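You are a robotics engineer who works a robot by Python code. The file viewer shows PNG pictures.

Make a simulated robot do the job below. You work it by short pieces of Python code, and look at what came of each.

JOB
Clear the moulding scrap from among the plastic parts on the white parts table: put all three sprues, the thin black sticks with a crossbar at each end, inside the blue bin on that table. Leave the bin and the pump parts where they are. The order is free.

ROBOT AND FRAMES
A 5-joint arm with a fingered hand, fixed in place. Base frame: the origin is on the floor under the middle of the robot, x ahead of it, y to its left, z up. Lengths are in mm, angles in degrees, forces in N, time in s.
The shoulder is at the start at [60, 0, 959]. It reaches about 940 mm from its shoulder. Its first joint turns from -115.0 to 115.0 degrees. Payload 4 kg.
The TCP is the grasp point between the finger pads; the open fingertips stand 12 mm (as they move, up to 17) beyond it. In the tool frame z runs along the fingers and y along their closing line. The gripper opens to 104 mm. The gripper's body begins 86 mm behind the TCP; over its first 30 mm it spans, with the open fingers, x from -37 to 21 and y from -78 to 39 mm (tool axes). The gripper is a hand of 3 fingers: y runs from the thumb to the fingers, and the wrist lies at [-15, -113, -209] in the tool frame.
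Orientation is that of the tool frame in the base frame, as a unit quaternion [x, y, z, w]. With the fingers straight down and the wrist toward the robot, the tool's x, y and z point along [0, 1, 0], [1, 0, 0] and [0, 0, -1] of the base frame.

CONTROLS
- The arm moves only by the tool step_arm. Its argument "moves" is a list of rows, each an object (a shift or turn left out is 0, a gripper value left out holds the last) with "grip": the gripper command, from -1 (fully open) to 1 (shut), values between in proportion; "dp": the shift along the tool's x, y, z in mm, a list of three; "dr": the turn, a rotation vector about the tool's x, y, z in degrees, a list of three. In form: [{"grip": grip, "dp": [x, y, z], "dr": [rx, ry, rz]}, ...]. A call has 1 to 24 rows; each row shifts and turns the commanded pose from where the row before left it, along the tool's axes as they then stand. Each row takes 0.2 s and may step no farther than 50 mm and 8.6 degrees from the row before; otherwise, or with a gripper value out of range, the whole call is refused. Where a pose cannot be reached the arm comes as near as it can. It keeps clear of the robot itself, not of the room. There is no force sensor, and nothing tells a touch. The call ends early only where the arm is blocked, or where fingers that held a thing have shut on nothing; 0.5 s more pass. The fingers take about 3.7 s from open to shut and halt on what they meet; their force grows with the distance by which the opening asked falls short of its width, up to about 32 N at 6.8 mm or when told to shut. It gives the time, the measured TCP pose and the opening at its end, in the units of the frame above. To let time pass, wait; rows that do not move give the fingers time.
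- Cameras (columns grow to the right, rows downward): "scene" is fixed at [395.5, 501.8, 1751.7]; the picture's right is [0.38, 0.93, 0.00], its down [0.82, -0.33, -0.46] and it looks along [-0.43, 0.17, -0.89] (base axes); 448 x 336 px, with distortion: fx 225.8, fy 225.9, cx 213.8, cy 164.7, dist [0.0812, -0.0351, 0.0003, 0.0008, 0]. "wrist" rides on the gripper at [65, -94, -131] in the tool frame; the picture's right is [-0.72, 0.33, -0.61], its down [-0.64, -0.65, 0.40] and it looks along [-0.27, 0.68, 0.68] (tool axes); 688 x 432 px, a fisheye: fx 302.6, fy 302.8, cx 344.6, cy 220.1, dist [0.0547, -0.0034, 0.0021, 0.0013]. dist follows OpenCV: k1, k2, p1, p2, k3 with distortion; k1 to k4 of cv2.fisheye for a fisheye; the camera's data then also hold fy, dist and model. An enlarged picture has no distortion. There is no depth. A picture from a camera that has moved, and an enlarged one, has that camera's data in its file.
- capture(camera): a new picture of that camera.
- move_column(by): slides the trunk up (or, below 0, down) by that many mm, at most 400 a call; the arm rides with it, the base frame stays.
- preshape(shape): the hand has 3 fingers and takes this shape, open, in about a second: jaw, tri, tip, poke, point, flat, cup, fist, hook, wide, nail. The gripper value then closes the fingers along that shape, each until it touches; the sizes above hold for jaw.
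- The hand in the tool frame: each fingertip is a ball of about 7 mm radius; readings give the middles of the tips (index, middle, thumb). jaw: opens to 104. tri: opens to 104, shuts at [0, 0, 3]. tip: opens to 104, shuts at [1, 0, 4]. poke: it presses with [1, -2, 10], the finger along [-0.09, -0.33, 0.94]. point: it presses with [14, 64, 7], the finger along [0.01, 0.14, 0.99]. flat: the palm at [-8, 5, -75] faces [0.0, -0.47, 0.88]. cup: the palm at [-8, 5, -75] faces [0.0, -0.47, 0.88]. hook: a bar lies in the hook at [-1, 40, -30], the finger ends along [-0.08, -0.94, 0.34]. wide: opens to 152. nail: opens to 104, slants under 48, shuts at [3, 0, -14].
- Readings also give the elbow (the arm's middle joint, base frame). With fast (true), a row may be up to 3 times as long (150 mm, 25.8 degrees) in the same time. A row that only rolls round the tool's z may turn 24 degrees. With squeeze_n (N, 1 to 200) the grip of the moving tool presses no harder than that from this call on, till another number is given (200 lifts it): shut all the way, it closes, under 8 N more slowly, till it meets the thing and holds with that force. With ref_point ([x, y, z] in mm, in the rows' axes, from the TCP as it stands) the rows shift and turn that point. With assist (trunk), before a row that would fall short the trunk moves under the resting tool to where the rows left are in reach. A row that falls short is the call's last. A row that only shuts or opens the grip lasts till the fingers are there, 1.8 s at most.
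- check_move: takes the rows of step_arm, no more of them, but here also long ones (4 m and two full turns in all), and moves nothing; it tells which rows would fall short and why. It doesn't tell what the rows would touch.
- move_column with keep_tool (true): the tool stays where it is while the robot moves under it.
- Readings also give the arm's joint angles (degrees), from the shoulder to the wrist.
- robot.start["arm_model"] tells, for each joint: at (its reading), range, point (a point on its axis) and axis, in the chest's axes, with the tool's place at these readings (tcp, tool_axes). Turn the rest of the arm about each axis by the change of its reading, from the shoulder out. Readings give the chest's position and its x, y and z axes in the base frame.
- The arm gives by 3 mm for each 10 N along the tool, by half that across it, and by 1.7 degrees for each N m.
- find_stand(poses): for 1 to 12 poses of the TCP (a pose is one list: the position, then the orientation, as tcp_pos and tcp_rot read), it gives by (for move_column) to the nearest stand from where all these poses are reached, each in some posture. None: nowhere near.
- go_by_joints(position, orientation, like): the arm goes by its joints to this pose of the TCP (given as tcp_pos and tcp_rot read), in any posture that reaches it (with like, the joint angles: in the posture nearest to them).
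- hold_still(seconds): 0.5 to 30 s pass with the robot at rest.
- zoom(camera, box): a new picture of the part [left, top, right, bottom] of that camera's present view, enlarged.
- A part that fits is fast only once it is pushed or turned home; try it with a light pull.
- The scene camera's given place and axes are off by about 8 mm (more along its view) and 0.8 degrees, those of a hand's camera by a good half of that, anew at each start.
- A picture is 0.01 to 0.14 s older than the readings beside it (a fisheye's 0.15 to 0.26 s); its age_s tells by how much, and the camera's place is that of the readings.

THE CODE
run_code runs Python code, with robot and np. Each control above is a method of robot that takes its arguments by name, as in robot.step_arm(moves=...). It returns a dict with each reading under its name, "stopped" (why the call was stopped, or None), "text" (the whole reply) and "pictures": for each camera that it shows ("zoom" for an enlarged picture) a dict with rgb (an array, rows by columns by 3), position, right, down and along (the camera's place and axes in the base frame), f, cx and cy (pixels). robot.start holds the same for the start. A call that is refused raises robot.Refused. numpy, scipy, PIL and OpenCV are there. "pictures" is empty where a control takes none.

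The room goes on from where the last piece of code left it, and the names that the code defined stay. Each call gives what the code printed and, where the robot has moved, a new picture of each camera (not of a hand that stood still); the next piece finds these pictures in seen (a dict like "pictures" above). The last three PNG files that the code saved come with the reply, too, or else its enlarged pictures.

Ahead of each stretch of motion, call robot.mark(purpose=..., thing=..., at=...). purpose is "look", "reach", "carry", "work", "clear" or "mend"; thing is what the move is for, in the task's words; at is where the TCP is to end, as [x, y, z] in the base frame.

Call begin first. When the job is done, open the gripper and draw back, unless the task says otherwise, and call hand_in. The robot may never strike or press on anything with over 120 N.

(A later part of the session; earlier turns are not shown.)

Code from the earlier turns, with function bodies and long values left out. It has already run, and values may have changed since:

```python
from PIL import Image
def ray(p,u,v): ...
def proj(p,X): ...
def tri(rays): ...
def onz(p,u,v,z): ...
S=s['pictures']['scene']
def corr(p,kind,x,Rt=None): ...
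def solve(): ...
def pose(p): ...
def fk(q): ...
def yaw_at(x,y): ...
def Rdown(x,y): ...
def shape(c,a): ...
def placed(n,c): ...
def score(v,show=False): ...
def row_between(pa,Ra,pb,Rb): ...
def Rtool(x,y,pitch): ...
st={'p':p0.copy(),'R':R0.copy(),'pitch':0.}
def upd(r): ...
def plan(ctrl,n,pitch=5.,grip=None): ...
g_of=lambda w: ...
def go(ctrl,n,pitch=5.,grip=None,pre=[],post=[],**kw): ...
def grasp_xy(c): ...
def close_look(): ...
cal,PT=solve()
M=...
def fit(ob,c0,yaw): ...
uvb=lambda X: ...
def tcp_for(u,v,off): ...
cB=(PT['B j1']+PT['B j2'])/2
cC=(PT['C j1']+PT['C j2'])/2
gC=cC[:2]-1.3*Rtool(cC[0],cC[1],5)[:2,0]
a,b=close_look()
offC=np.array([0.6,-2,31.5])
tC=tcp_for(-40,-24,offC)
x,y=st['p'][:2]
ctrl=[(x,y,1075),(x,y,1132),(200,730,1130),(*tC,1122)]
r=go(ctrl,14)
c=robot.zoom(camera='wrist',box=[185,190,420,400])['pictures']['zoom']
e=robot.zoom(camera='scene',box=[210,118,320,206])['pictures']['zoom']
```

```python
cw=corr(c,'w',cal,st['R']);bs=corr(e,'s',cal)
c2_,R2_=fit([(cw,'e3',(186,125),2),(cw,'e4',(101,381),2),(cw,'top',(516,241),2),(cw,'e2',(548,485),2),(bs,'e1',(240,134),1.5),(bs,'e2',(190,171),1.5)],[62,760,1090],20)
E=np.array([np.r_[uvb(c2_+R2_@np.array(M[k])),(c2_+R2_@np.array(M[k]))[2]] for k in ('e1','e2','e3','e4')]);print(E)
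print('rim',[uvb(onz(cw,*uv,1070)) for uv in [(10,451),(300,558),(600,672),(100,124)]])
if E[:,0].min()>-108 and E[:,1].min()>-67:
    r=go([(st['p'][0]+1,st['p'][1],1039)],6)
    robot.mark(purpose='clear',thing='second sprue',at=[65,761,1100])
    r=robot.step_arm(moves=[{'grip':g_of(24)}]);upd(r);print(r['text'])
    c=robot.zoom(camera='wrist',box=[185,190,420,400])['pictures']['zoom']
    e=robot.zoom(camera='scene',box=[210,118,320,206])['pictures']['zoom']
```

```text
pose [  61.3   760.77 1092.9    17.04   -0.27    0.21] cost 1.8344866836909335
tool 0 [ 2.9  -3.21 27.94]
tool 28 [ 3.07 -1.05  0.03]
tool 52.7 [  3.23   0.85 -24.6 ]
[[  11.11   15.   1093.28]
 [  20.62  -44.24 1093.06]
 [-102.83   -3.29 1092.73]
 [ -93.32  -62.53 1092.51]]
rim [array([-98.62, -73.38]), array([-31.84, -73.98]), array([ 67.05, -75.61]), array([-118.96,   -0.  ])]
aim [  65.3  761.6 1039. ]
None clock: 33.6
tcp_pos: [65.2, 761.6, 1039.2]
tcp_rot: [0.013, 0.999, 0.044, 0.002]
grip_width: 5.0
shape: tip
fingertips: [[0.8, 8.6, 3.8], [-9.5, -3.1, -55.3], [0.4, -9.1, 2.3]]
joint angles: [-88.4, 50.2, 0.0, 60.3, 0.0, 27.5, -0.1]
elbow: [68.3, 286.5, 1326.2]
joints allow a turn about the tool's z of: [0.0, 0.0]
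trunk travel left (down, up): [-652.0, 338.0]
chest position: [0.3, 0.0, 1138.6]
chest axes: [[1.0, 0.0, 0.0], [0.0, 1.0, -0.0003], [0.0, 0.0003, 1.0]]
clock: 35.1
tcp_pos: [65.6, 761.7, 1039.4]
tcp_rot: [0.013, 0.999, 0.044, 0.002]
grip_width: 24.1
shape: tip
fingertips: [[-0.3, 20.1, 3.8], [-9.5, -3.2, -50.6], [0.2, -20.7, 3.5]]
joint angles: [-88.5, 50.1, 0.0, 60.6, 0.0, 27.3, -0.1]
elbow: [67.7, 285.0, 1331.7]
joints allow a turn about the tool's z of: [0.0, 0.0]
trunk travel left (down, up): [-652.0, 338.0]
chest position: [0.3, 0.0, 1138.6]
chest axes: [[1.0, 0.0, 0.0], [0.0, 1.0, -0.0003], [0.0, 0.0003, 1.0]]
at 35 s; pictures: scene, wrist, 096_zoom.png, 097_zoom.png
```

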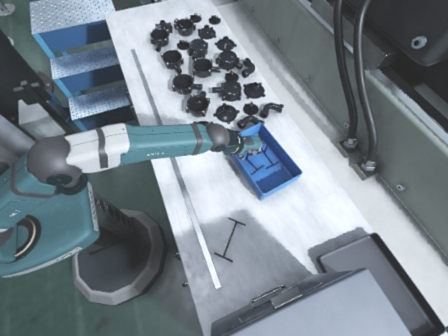

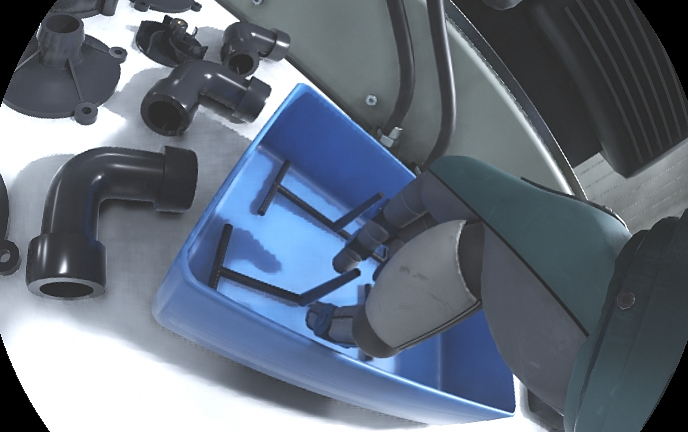

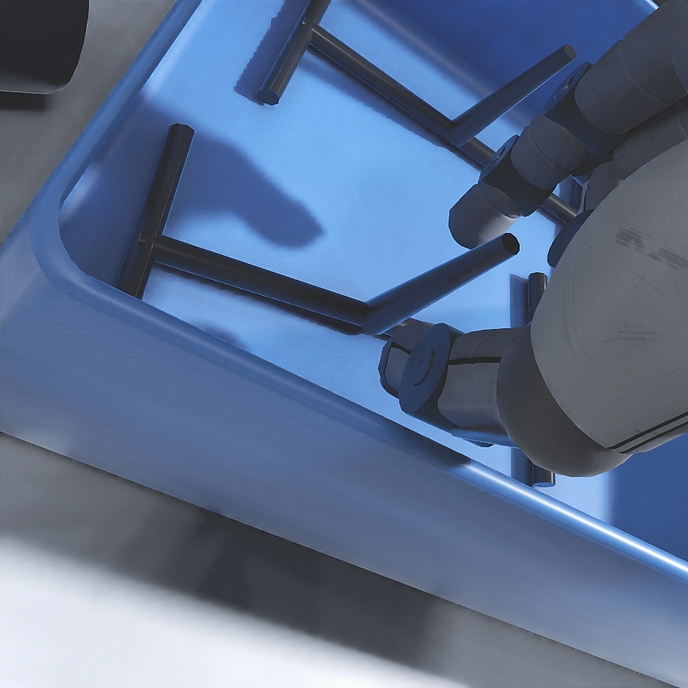

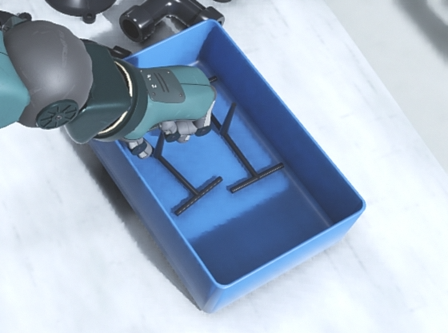

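```python
gB=cB[:2]-1.8*Rtool(cB[0],cB[1],5)[:2,0]
robot.mark(purpose='reach',thing='third sprue',at=[float(gB[0]),float(gB[1]),1033])
x,y=st['p'][:2]
ctrl=[(x,y,1075),(x,y,1125),(*gB,1125),(*gB,1080)]
print(plan(ctrl,13)[1])
r=go(ctrl,13,grip=g_of(30))
a,b=close_look()
for z in (1002,1029,1054.5): print(proj(corr(a,'w',cal,st['R']),(*cB[:2],z)),proj(corr(b,'s',cal),(*cB[:2],z)),st['R'].T@(np.array([*cB[:2],z])-st['p']))
```

```text
[[  65.6   761.7  1050.79]
 [  65.6   761.7  1070.18]
 [  65.6   761.7  1096.86]
 [  84.14  748.19 1115.89]
 [ 114.07  726.38 1121.77]
 [ 146.69  702.61 1124.27]
 [ 180.18  678.2  1124.99]
 [ 212.86  654.39 1124.21]
 [ 243.07  632.37 1121.09]
 [ 269.12  613.39 1114.88]
 [ 288.98  598.91 1104.75]
 [ 299.75  591.06 1091.01]
 [ 301.78  589.59 1080.  ]]
aim [ 301.78  589.59 1080.  ]
None clock: 38.2
tcp_pos: [302.0, 589.3, 1083.5]
tcp_rot: [0.204, 0.978, 0.044, 0.01]
grip_width: 30.7
shape: tip
fingertips: [[0.3, 23.1, 3.8], [-8.5, -4.9, -48.1], [0.3, -23.8, 3.2]]
joint angles: [-66.4, 25.6, 0.0, 95.0, 0.0, 17.3, -0.1]
elbow: [133.1, 164.6, 1427.6]
joints allow a turn about the tool's z of: [0.0, 0.0]
trunk travel left (down, up): [-652.0, 338.0]
chest position: [0.3, -0.1, 1138.6]
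chest axes: [[1.0, 0.0, 0.0], [0.0, 1.0, -0.0002], [0.0, 0.0002, 1.0]]
tip [ 311.06  610.82 1081.8 ] [355.36 221.47] [270.21 159.55]
tip [ 306.04  577.49 1130.98] [597.83 299.62] [208.04 156.18]
tip [ 292.37  567.96 1078.17] [250.07 469.89] [171.85 157.69]
[ 53.81 456.25] [211.2  183.16] [ 2.25 -7.17 81.18]
[125.77 418.09] [214.47 173.95] [ 2.21 -4.74 54.29]
[205.37 375.87] [217.77 164.65] [ 2.17 -2.44 28.89]
at 38 s; pictures: scene, wrist, 101_zoom.png, 102_zoom.png
```

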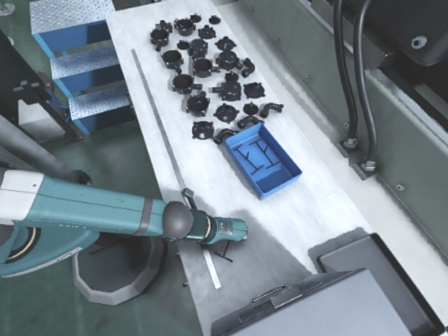

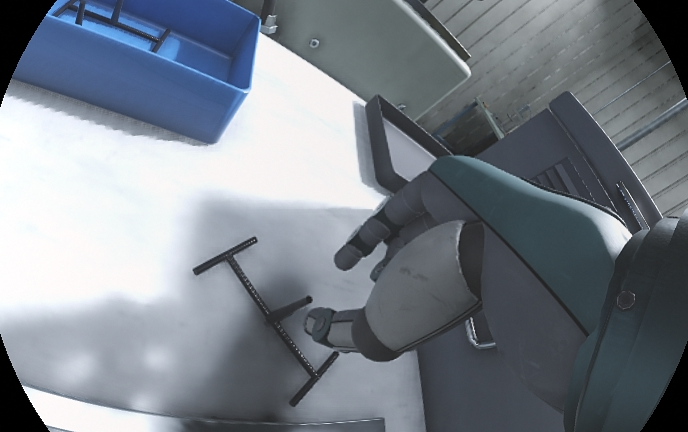

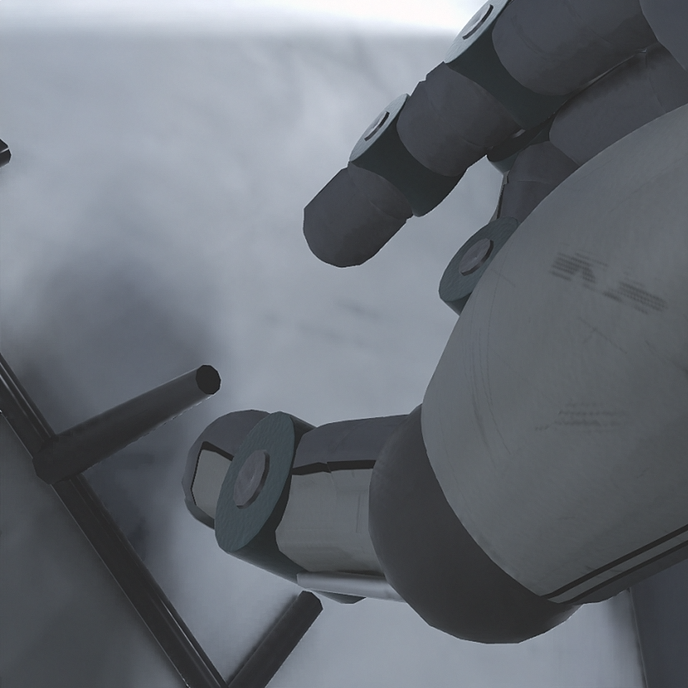

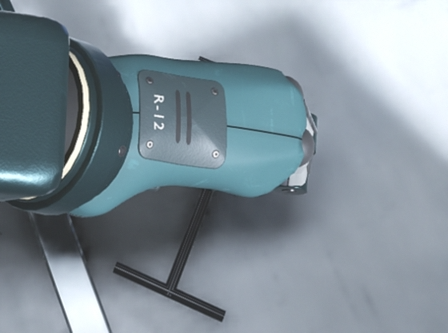

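```python
gB=cB[:2]-2.0*Rtool(cB[0],cB[1],5)[:2,0]
r=go([(*gB,1034)],5)
a,b=close_look()
for z in (1002,1029,1054.5): print(proj(corr(a,'w',cal,st['R']),(*cB[:2],z)),st['R'].T@(np.array([*cB[:2],z])-st['p']))
```

```text
aim [ 301.96  589.51 1034.  ]
None clock: 39.5
tcp_pos: [301.5, 589.4, 1030.5]
tcp_rot: [0.203, 0.978, 0.044, 0.01]
grip_width: 30.7
shape: tip
fingertips: [[0.3, 23.1, 3.8], [-8.5, -4.9, -48.1], [0.3, -23.8, 3.2]]
joint angles: [-66.4, 29.7, 0.0, 97.7, 0.0, 10.5, -0.1]
elbow: [139.4, 181.7, 1416.6]
joints allow a turn about the tool's z of: [0.0, 0.0]
trunk travel left (down, up): [-652.0, 338.0]
chest position: [0.3, 0.0, 1138.6]
chest axes: [[1.0, 0.0, 0.0], [0.0, 1.0, -0.0003], [0.0, 0.0003, 1.0]]
tip [ 310.52  610.94 1028.8 ] [345.16 224.39] [271.42 160.62]
tip [ 305.56  577.59 1077.98] [582.55 303.45] [212.98 158.98]
tip [ 291.91  568.04 1025.17] [238.75 472.19] [179.67 158.97]
[200.08 378.36] [ 1.67 -2.28 28.41]
[299.3  325.84] [1.63 0.15 1.52]
[412.28 266.04] [  1.58   2.45 -23.88]
at 40 s; pictures: scene, wrist, 106_zoom.png, 107_zoom.png
```

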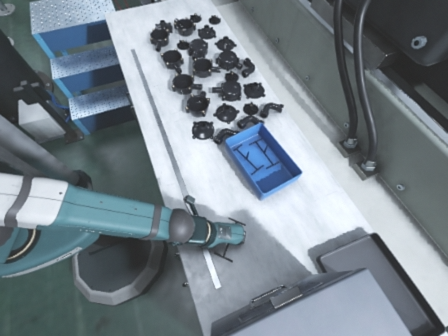

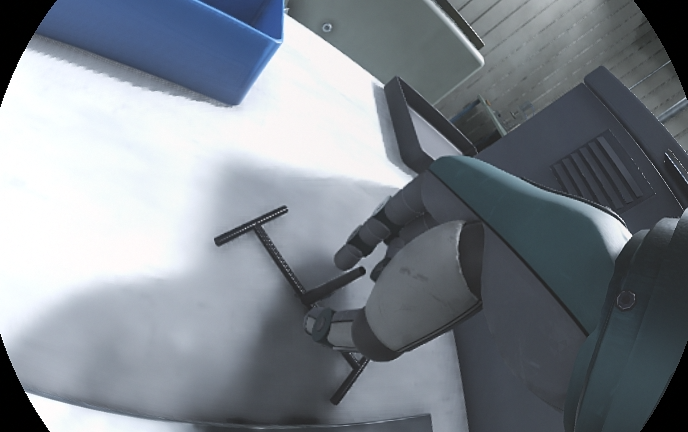

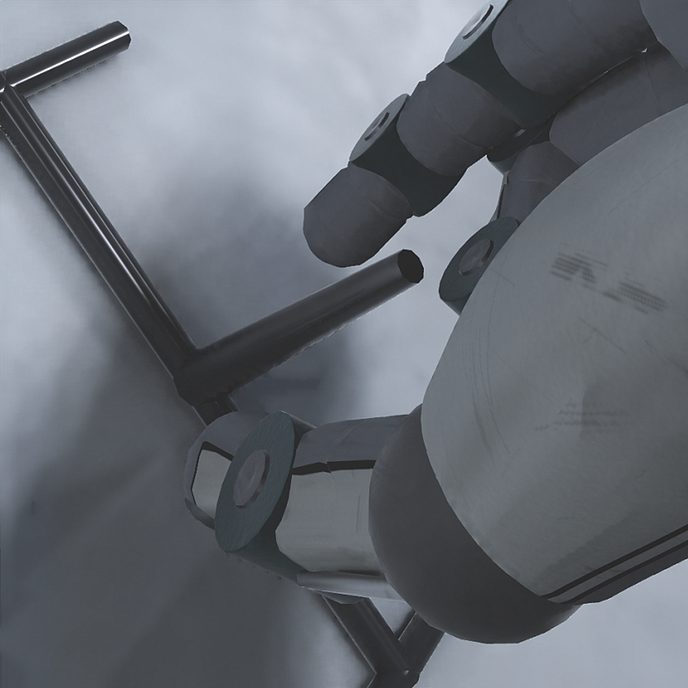

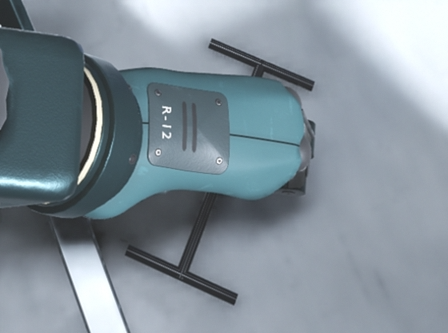

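```python
r=robot.step_arm(moves=[{'grip':1}],squeeze_n=5);upd(r);print(r['text'])
c=robot.zoom(camera='wrist',box=[185,190,420,420])['pictures']['zoom']
e=robot.zoom(camera='scene',box=[195,208,270,264])['pictures']['zoom']
```

```text
clock: 41.4
tcp_pos: [301.4, 589.6, 1030.5]
tcp_rot: [0.203, 0.978, 0.044, 0.01]
grip_width: 0.9
shape: tip
fingertips: [[1.6, 5.8, 4.7], [-9.4, -2.4, -51.0], [0.3, -11.1, 2.9]]
joint angles: [-66.4, 29.7, 0.0, 97.7, 0.0, 10.5, -0.1]
elbow: [139.4, 181.7, 1416.6]
joints allow a turn about the tool's z of: [0.0, 0.0]
trunk travel left (down, up): [-652.0, 338.0]
chest position: [0.3, -0.1, 1138.6]
chest axes: [[1.0, 0.0, 0.0], [0.0, 1.0, -0.0002], [0.0, 0.0002, 1.0]]
at 41 s; pictures: scene, wrist, 110_zoom.png, 111_zoom.png
```

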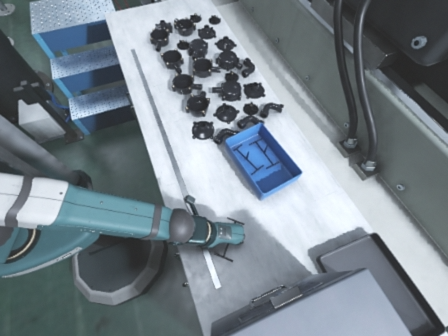

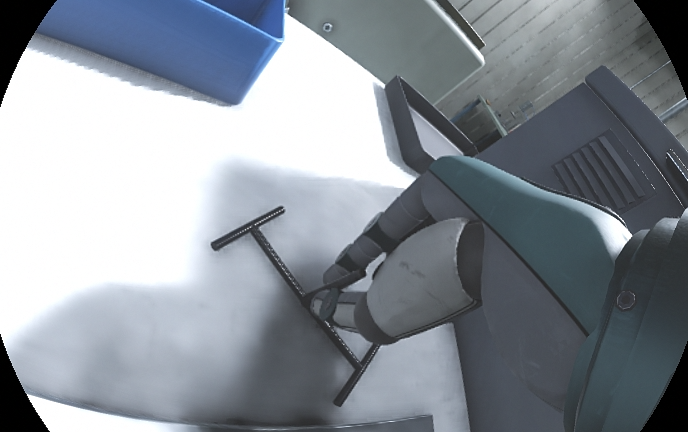

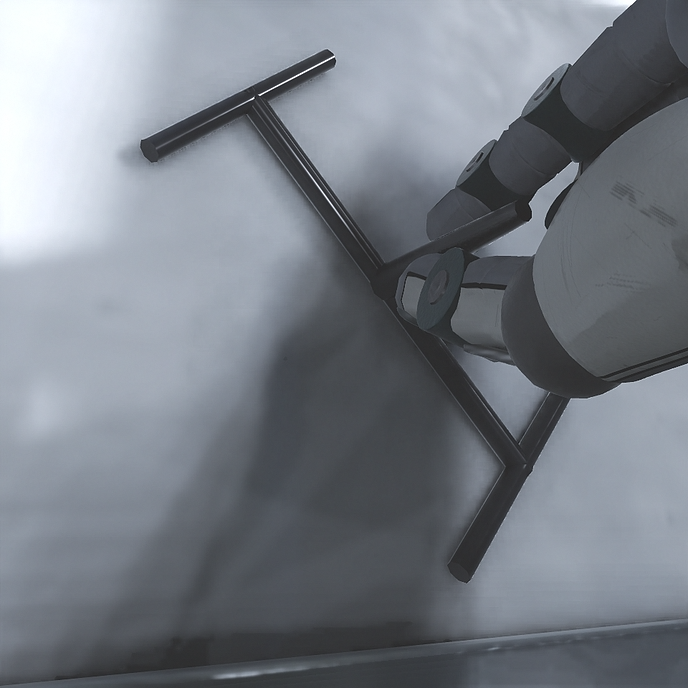

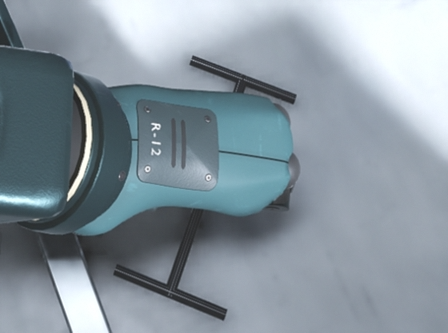

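```python
tB=tcp_for(38,1,np.array([1.5,-2.5,28.5]));print(tB)
robot.mark(purpose='carry',thing='third sprue to the blue bin',at=[float(tB[0]),float(tB[1]),1042])
x,y=st['p'][:2]
ctrl=[(x,y,1070),(x,y,1128),(205,710,1124),(*tB,1115)]
print(plan(ctrl,14)[1])
r=go(ctrl,14)
c=robot.zoom(camera='wrist',box=[185,190,420,420])['pictures']['zoom']
e=robot.zoom(camera='scene',box=[210,118,320,206])['pictures']['zoom']
```

```text
[137.72 796.03]
[[ 301.4   589.6  1039.89]
 [ 301.4   589.6  1055.59]
 [ 301.4   589.6  1077.13]
 [ 301.05  590.03 1103.68]
 [ 286.64  608.03 1121.6 ]
 [ 265.96  633.87 1125.94]
 [ 244.17  661.1  1125.57]
 [ 222.46  688.38 1124.16]
 [ 201.73  714.57 1122.39]
 [ 182.79  738.58 1120.48]
 [ 166.39  759.44 1118.62]
 [ 153.14  776.34 1117.  ]
 [ 143.49  788.66 1115.76]
 [ 137.72  796.03 1115.  ]]
aim [ 137.72  796.03 1115.  ]
None clock: 44.8
tcp_pos: [138.2, 795.5, 1117.9]
tcp_rot: [0.061, 0.997, 0.042, 0.0]
grip_width: 3.9
shape: tip
fingertips: [[1.6, 7.6, 3.9], [-9.1, -4.3, -52.5], [0.2, -11.9, 1.8]]
joint angles: [-83.3, 61.4, 0.0, 27.1, 0.0, 49.8, 0.5]
elbow: [95.9, 311.6, 1268.5]
joints allow a turn about the tool's z of: [0.0, 0.0]
trunk travel left (down, up): [-652.0, 338.0]
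chest position: [0.2, -0.2, 1138.6]
chest axes: [[1.0, 0.0, 0.0001], [0.0, 1.0, -0.0001], [-0.0001, 0.0001, 1.0]]
at 45 s; pictures: scene, wrist, 115_zoom.png, 116_zoom.png
```

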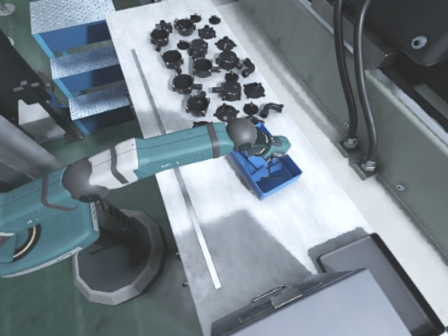

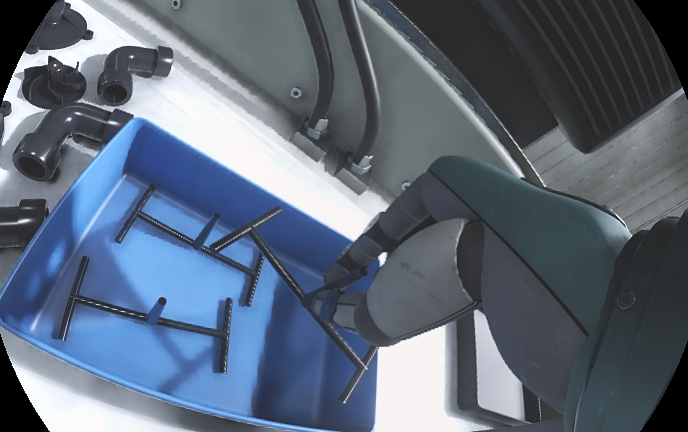

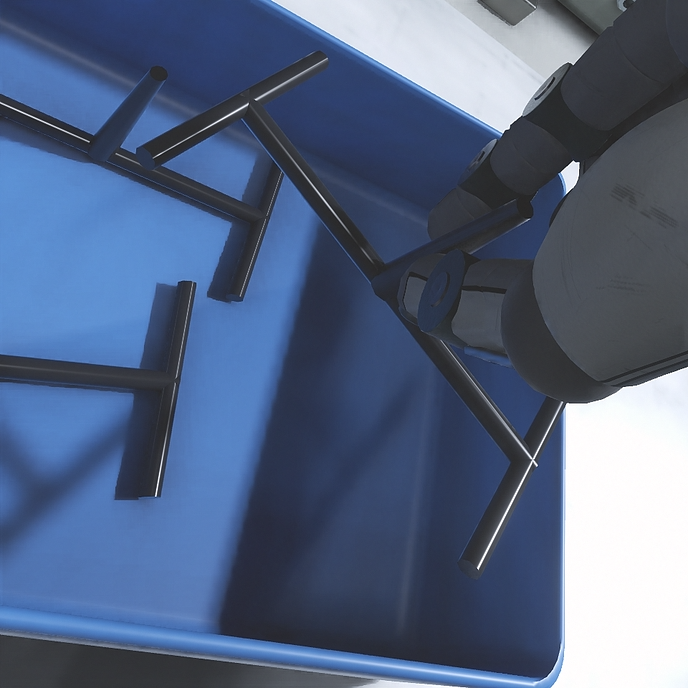

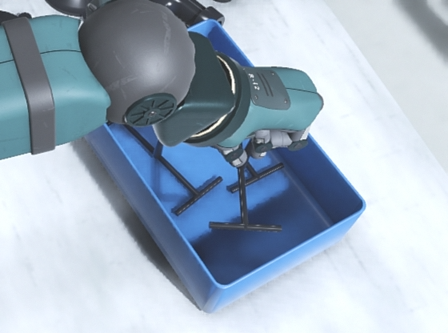

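```python
cw=corr(c,'w',cal,st['R']);bs=corr(e,'s',cal)
c3_,R3_=fit([(cw,'e1',(145,157),2),(cw,'e2',(324,59),2),(cw,'top',(525,209),2),(cw,'e3',(469,569),2),(bs,'e3',(210,225),1.5),(bs,'e4',(282,229),1.5)],[136,794,1090],152)
E=np.array([np.r_[uvb(c3_+R3_@np.array(M[k])),(c3_+R3_@np.array(M[k]))[2]] for k in ('e1','e2','e3','e4')]);print(E)
print('rim',[uvb(onz(cw,*uv,1070)) for uv in [(10,607),(300,646),(500,673),(561,500),(400,80)]])
if E[:,0].max()<108 and E[:,1].min()>-66 and E[:,1].max()<70:
    r=go([(st['p'][0],st['p'][1],1043)],6)
    robot.mark(purpose='clear',thing='third sprue',at=[125,620,1220])
    r=robot.step_arm(moves=[{'grip':g_of(30)}]);upd(r);print(r['text'])
    c=robot.zoom(camera='wrist',box=[185,190,420,420])['pictures']['zoom']
    e=robot.zoom(camera='scene',box=[210,118,320,206])['pictures']['zoom']
```

```text
pose [ 135.74  792.81 1091.08  155.47    0.3    -0.19] cost 5.829286582045601
tool 0 [ 1.98 -5.21 26.49]
tool 28 [ 2.29 -2.9  -1.42]
tool 52.7 [  2.57  -0.87 -26.03]
[[ -27.74    3.35 1090.67]
 [   4.45   53.99 1090.87]
 [  69.64  -58.56 1091.29]
 [ 101.83   -7.93 1091.49]]
rim [array([-14.76, -74.97]), array([ 43.09, -75.28]), array([ 98.75, -75.59]), array([119.16, -34.59]), array([40.33, 80.67])]
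aim [ 138.2  795.5 1043. ]
None clock: 46.4
tcp_pos: [137.4, 796.7, 1039.4]
tcp_rot: [0.056, 0.997, 0.043, 0.004]
grip_width: 3.9
shape: tip
fingertips: [[1.6, 7.6, 3.9], [-9.1, -4.3, -52.5], [0.2, -11.9, 1.8]]
joint angles: [-83.3, 60.2, 0.0, 41.7, 0.0, 36.0, -0.3]
elbow: [96.9, 312.4, 1272.3]
joints allow a turn about the tool's z of: [0.0, 0.0]
trunk travel left (down, up): [-652.0, 338.0]
chest position: [0.3, 0.1, 1138.6]
chest axes: [[1.0, 0.0, 0.0], [0.0, 1.0, -0.0004], [0.0, 0.0004, 1.0]]
clock: 47.9
tcp_pos: [137.5, 796.5, 1039.5]
tcp_rot: [0.056, 0.997, 0.043, 0.004]
grip_width: 29.3
shape: tip
fingertips: [[0.1, 22.8, 4.0], [-8.2, -4.5, -48.1], [0.3, -23.7, 2.9]]
joint angles: [-83.3, 60.2, 0.0, 41.7, 0.0, 36.0, -0.3]
elbow: [96.9, 312.4, 1272.3]
joints allow a turn about the tool's z of: [0.0, 0.0]
trunk travel left (down, up): [-652.0, 338.0]
chest position: [0.3, 0.1, 1138.6]
chest axes: [[1.0, 0.0, 0.0], [0.0, 1.0, -0.0003], [0.0, 0.0003, 1.0]]
at 48 s; pictures: scene, wrist, 121_zoom.png, 122_zoom.png
```

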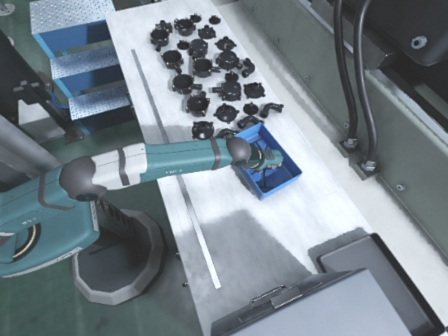

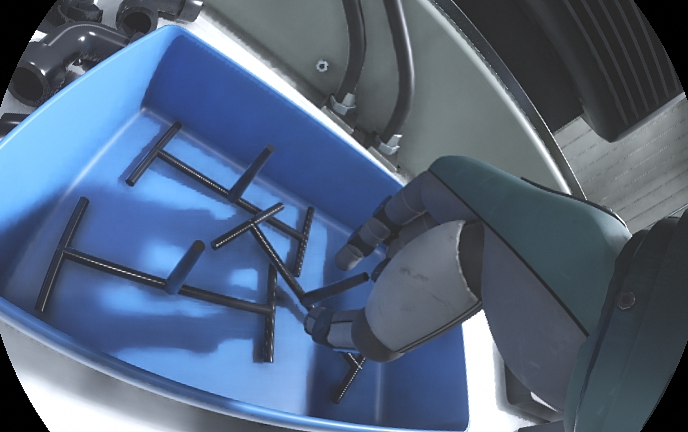

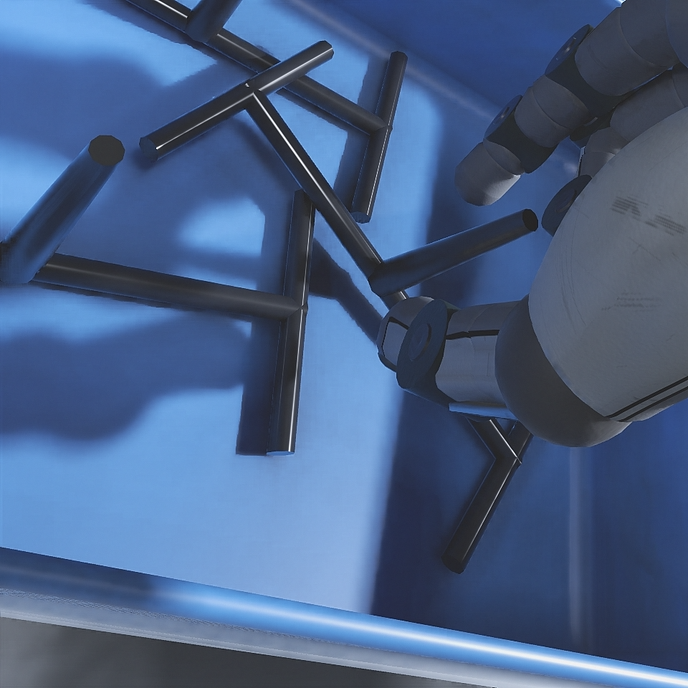

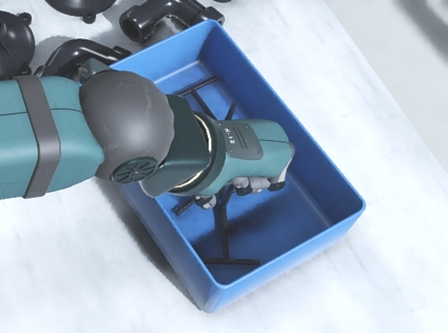

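```python
x,y=st['p'][:2]
ctrl=[(x,y,1075),(x-1,y-8,1125),(112,560,1210)]
print(plan(ctrl,12)[1])
robot.mark(purpose='clear',thing='third sprue and blue bin',at=[112,560,1210])
r=go(ctrl,12,grip=-1)
e=robot.zoom(camera='scene',box=[210,118,320,206])['pictures']['zoom']
f=robot.zoom(camera='wrist',box=[120,70,340,260])['pictures']['zoom']
a=robot.capture(camera='scene')['pictures']['scene']['rgb'];b=S['rgb']
Image.fromarray(e['rgb']).save('e.png');Image.fromarray(f['rgb']).save('f.png')
Image.fromarray(np.hstack([b[0:300,120:340],a[0:300,120:340],np.abs(a.astype(int)-b).astype(np.uint8)[0:300,120:340]])).resize((1320,600)).save('cmp.png')
bs=corr(e,'s',cal)
```

```text
[[ 137.49  796.4  1050.3 ]
 [ 137.4   795.71 1069.03]
 [ 137.1   793.28 1094.75]
 [ 134.98  773.97 1117.88]
 [ 131.62  742.76 1134.98]
 [ 127.94  708.56 1150.86]
 [ 124.22  673.87 1165.65]
 [ 120.68  640.88 1179.01]
 [ 117.53  611.55 1190.49]
 [ 114.95  587.52 1199.67]
 [ 113.08  570.07 1206.24]
 [ 112.    560.   1210.  ]]
aim [ 112.  560. 1210.]
None clock: 50.8
tcp_pos: [113.7, 560.0, 1209.7]
tcp_rot: [0.061, 0.997, 0.044, 0.003]
grip_width: 103.5
shape: tip
fingertips: [[0.2, 57.3, 2.0], [-7.5, -3.8, -47.0], [0.2, -59.0, 0.9]]
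joint angles: [-83.1, 7.2, 0.0, 99.1, 0.0, 31.6, 0.0]
elbow: [70.8, 79.6, 1470.5]
joints allow a turn about the tool's z of: [0.0, 0.0]
trunk travel left (down, up): [-652.0, 338.0]
chest position: [0.3, 0.1, 1138.6]
chest axes: [[1.0, 0.0, 0.0], [0.0, 1.0, -0.0003], [0.0, 0.0003, 1.0]]
at 51 s; pictures: scene, wrist, e.png, f.png, cmp.png
```

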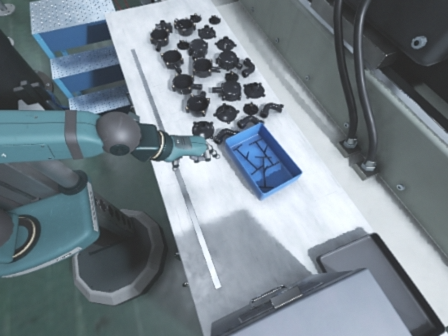

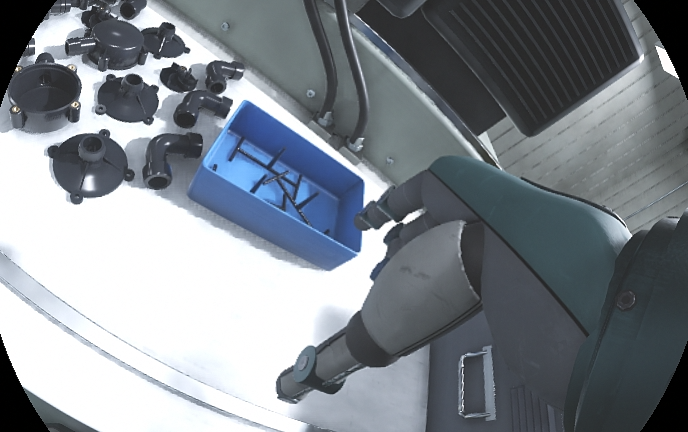

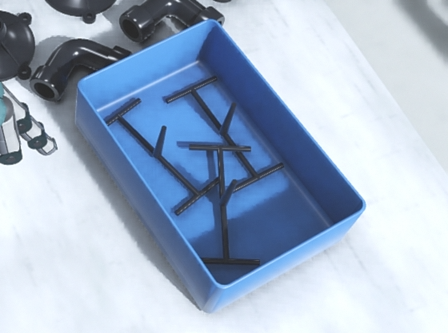

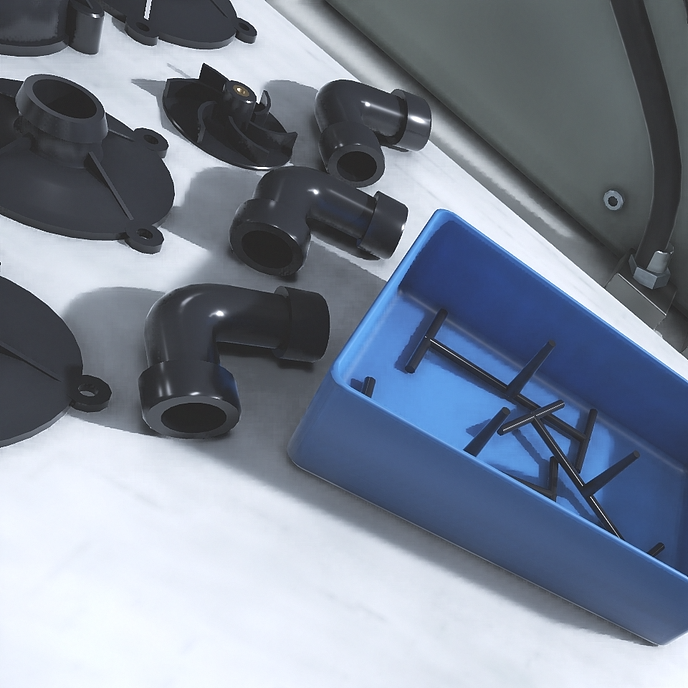

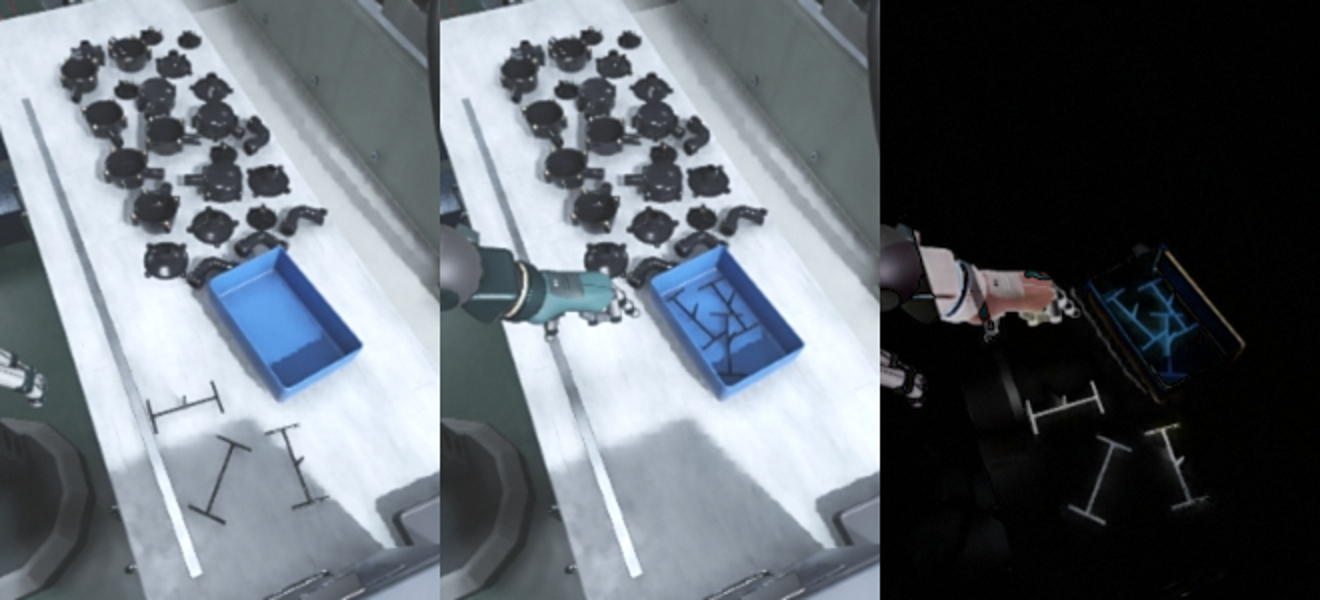

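Request:
hand_in()

```text
Handed in.
```

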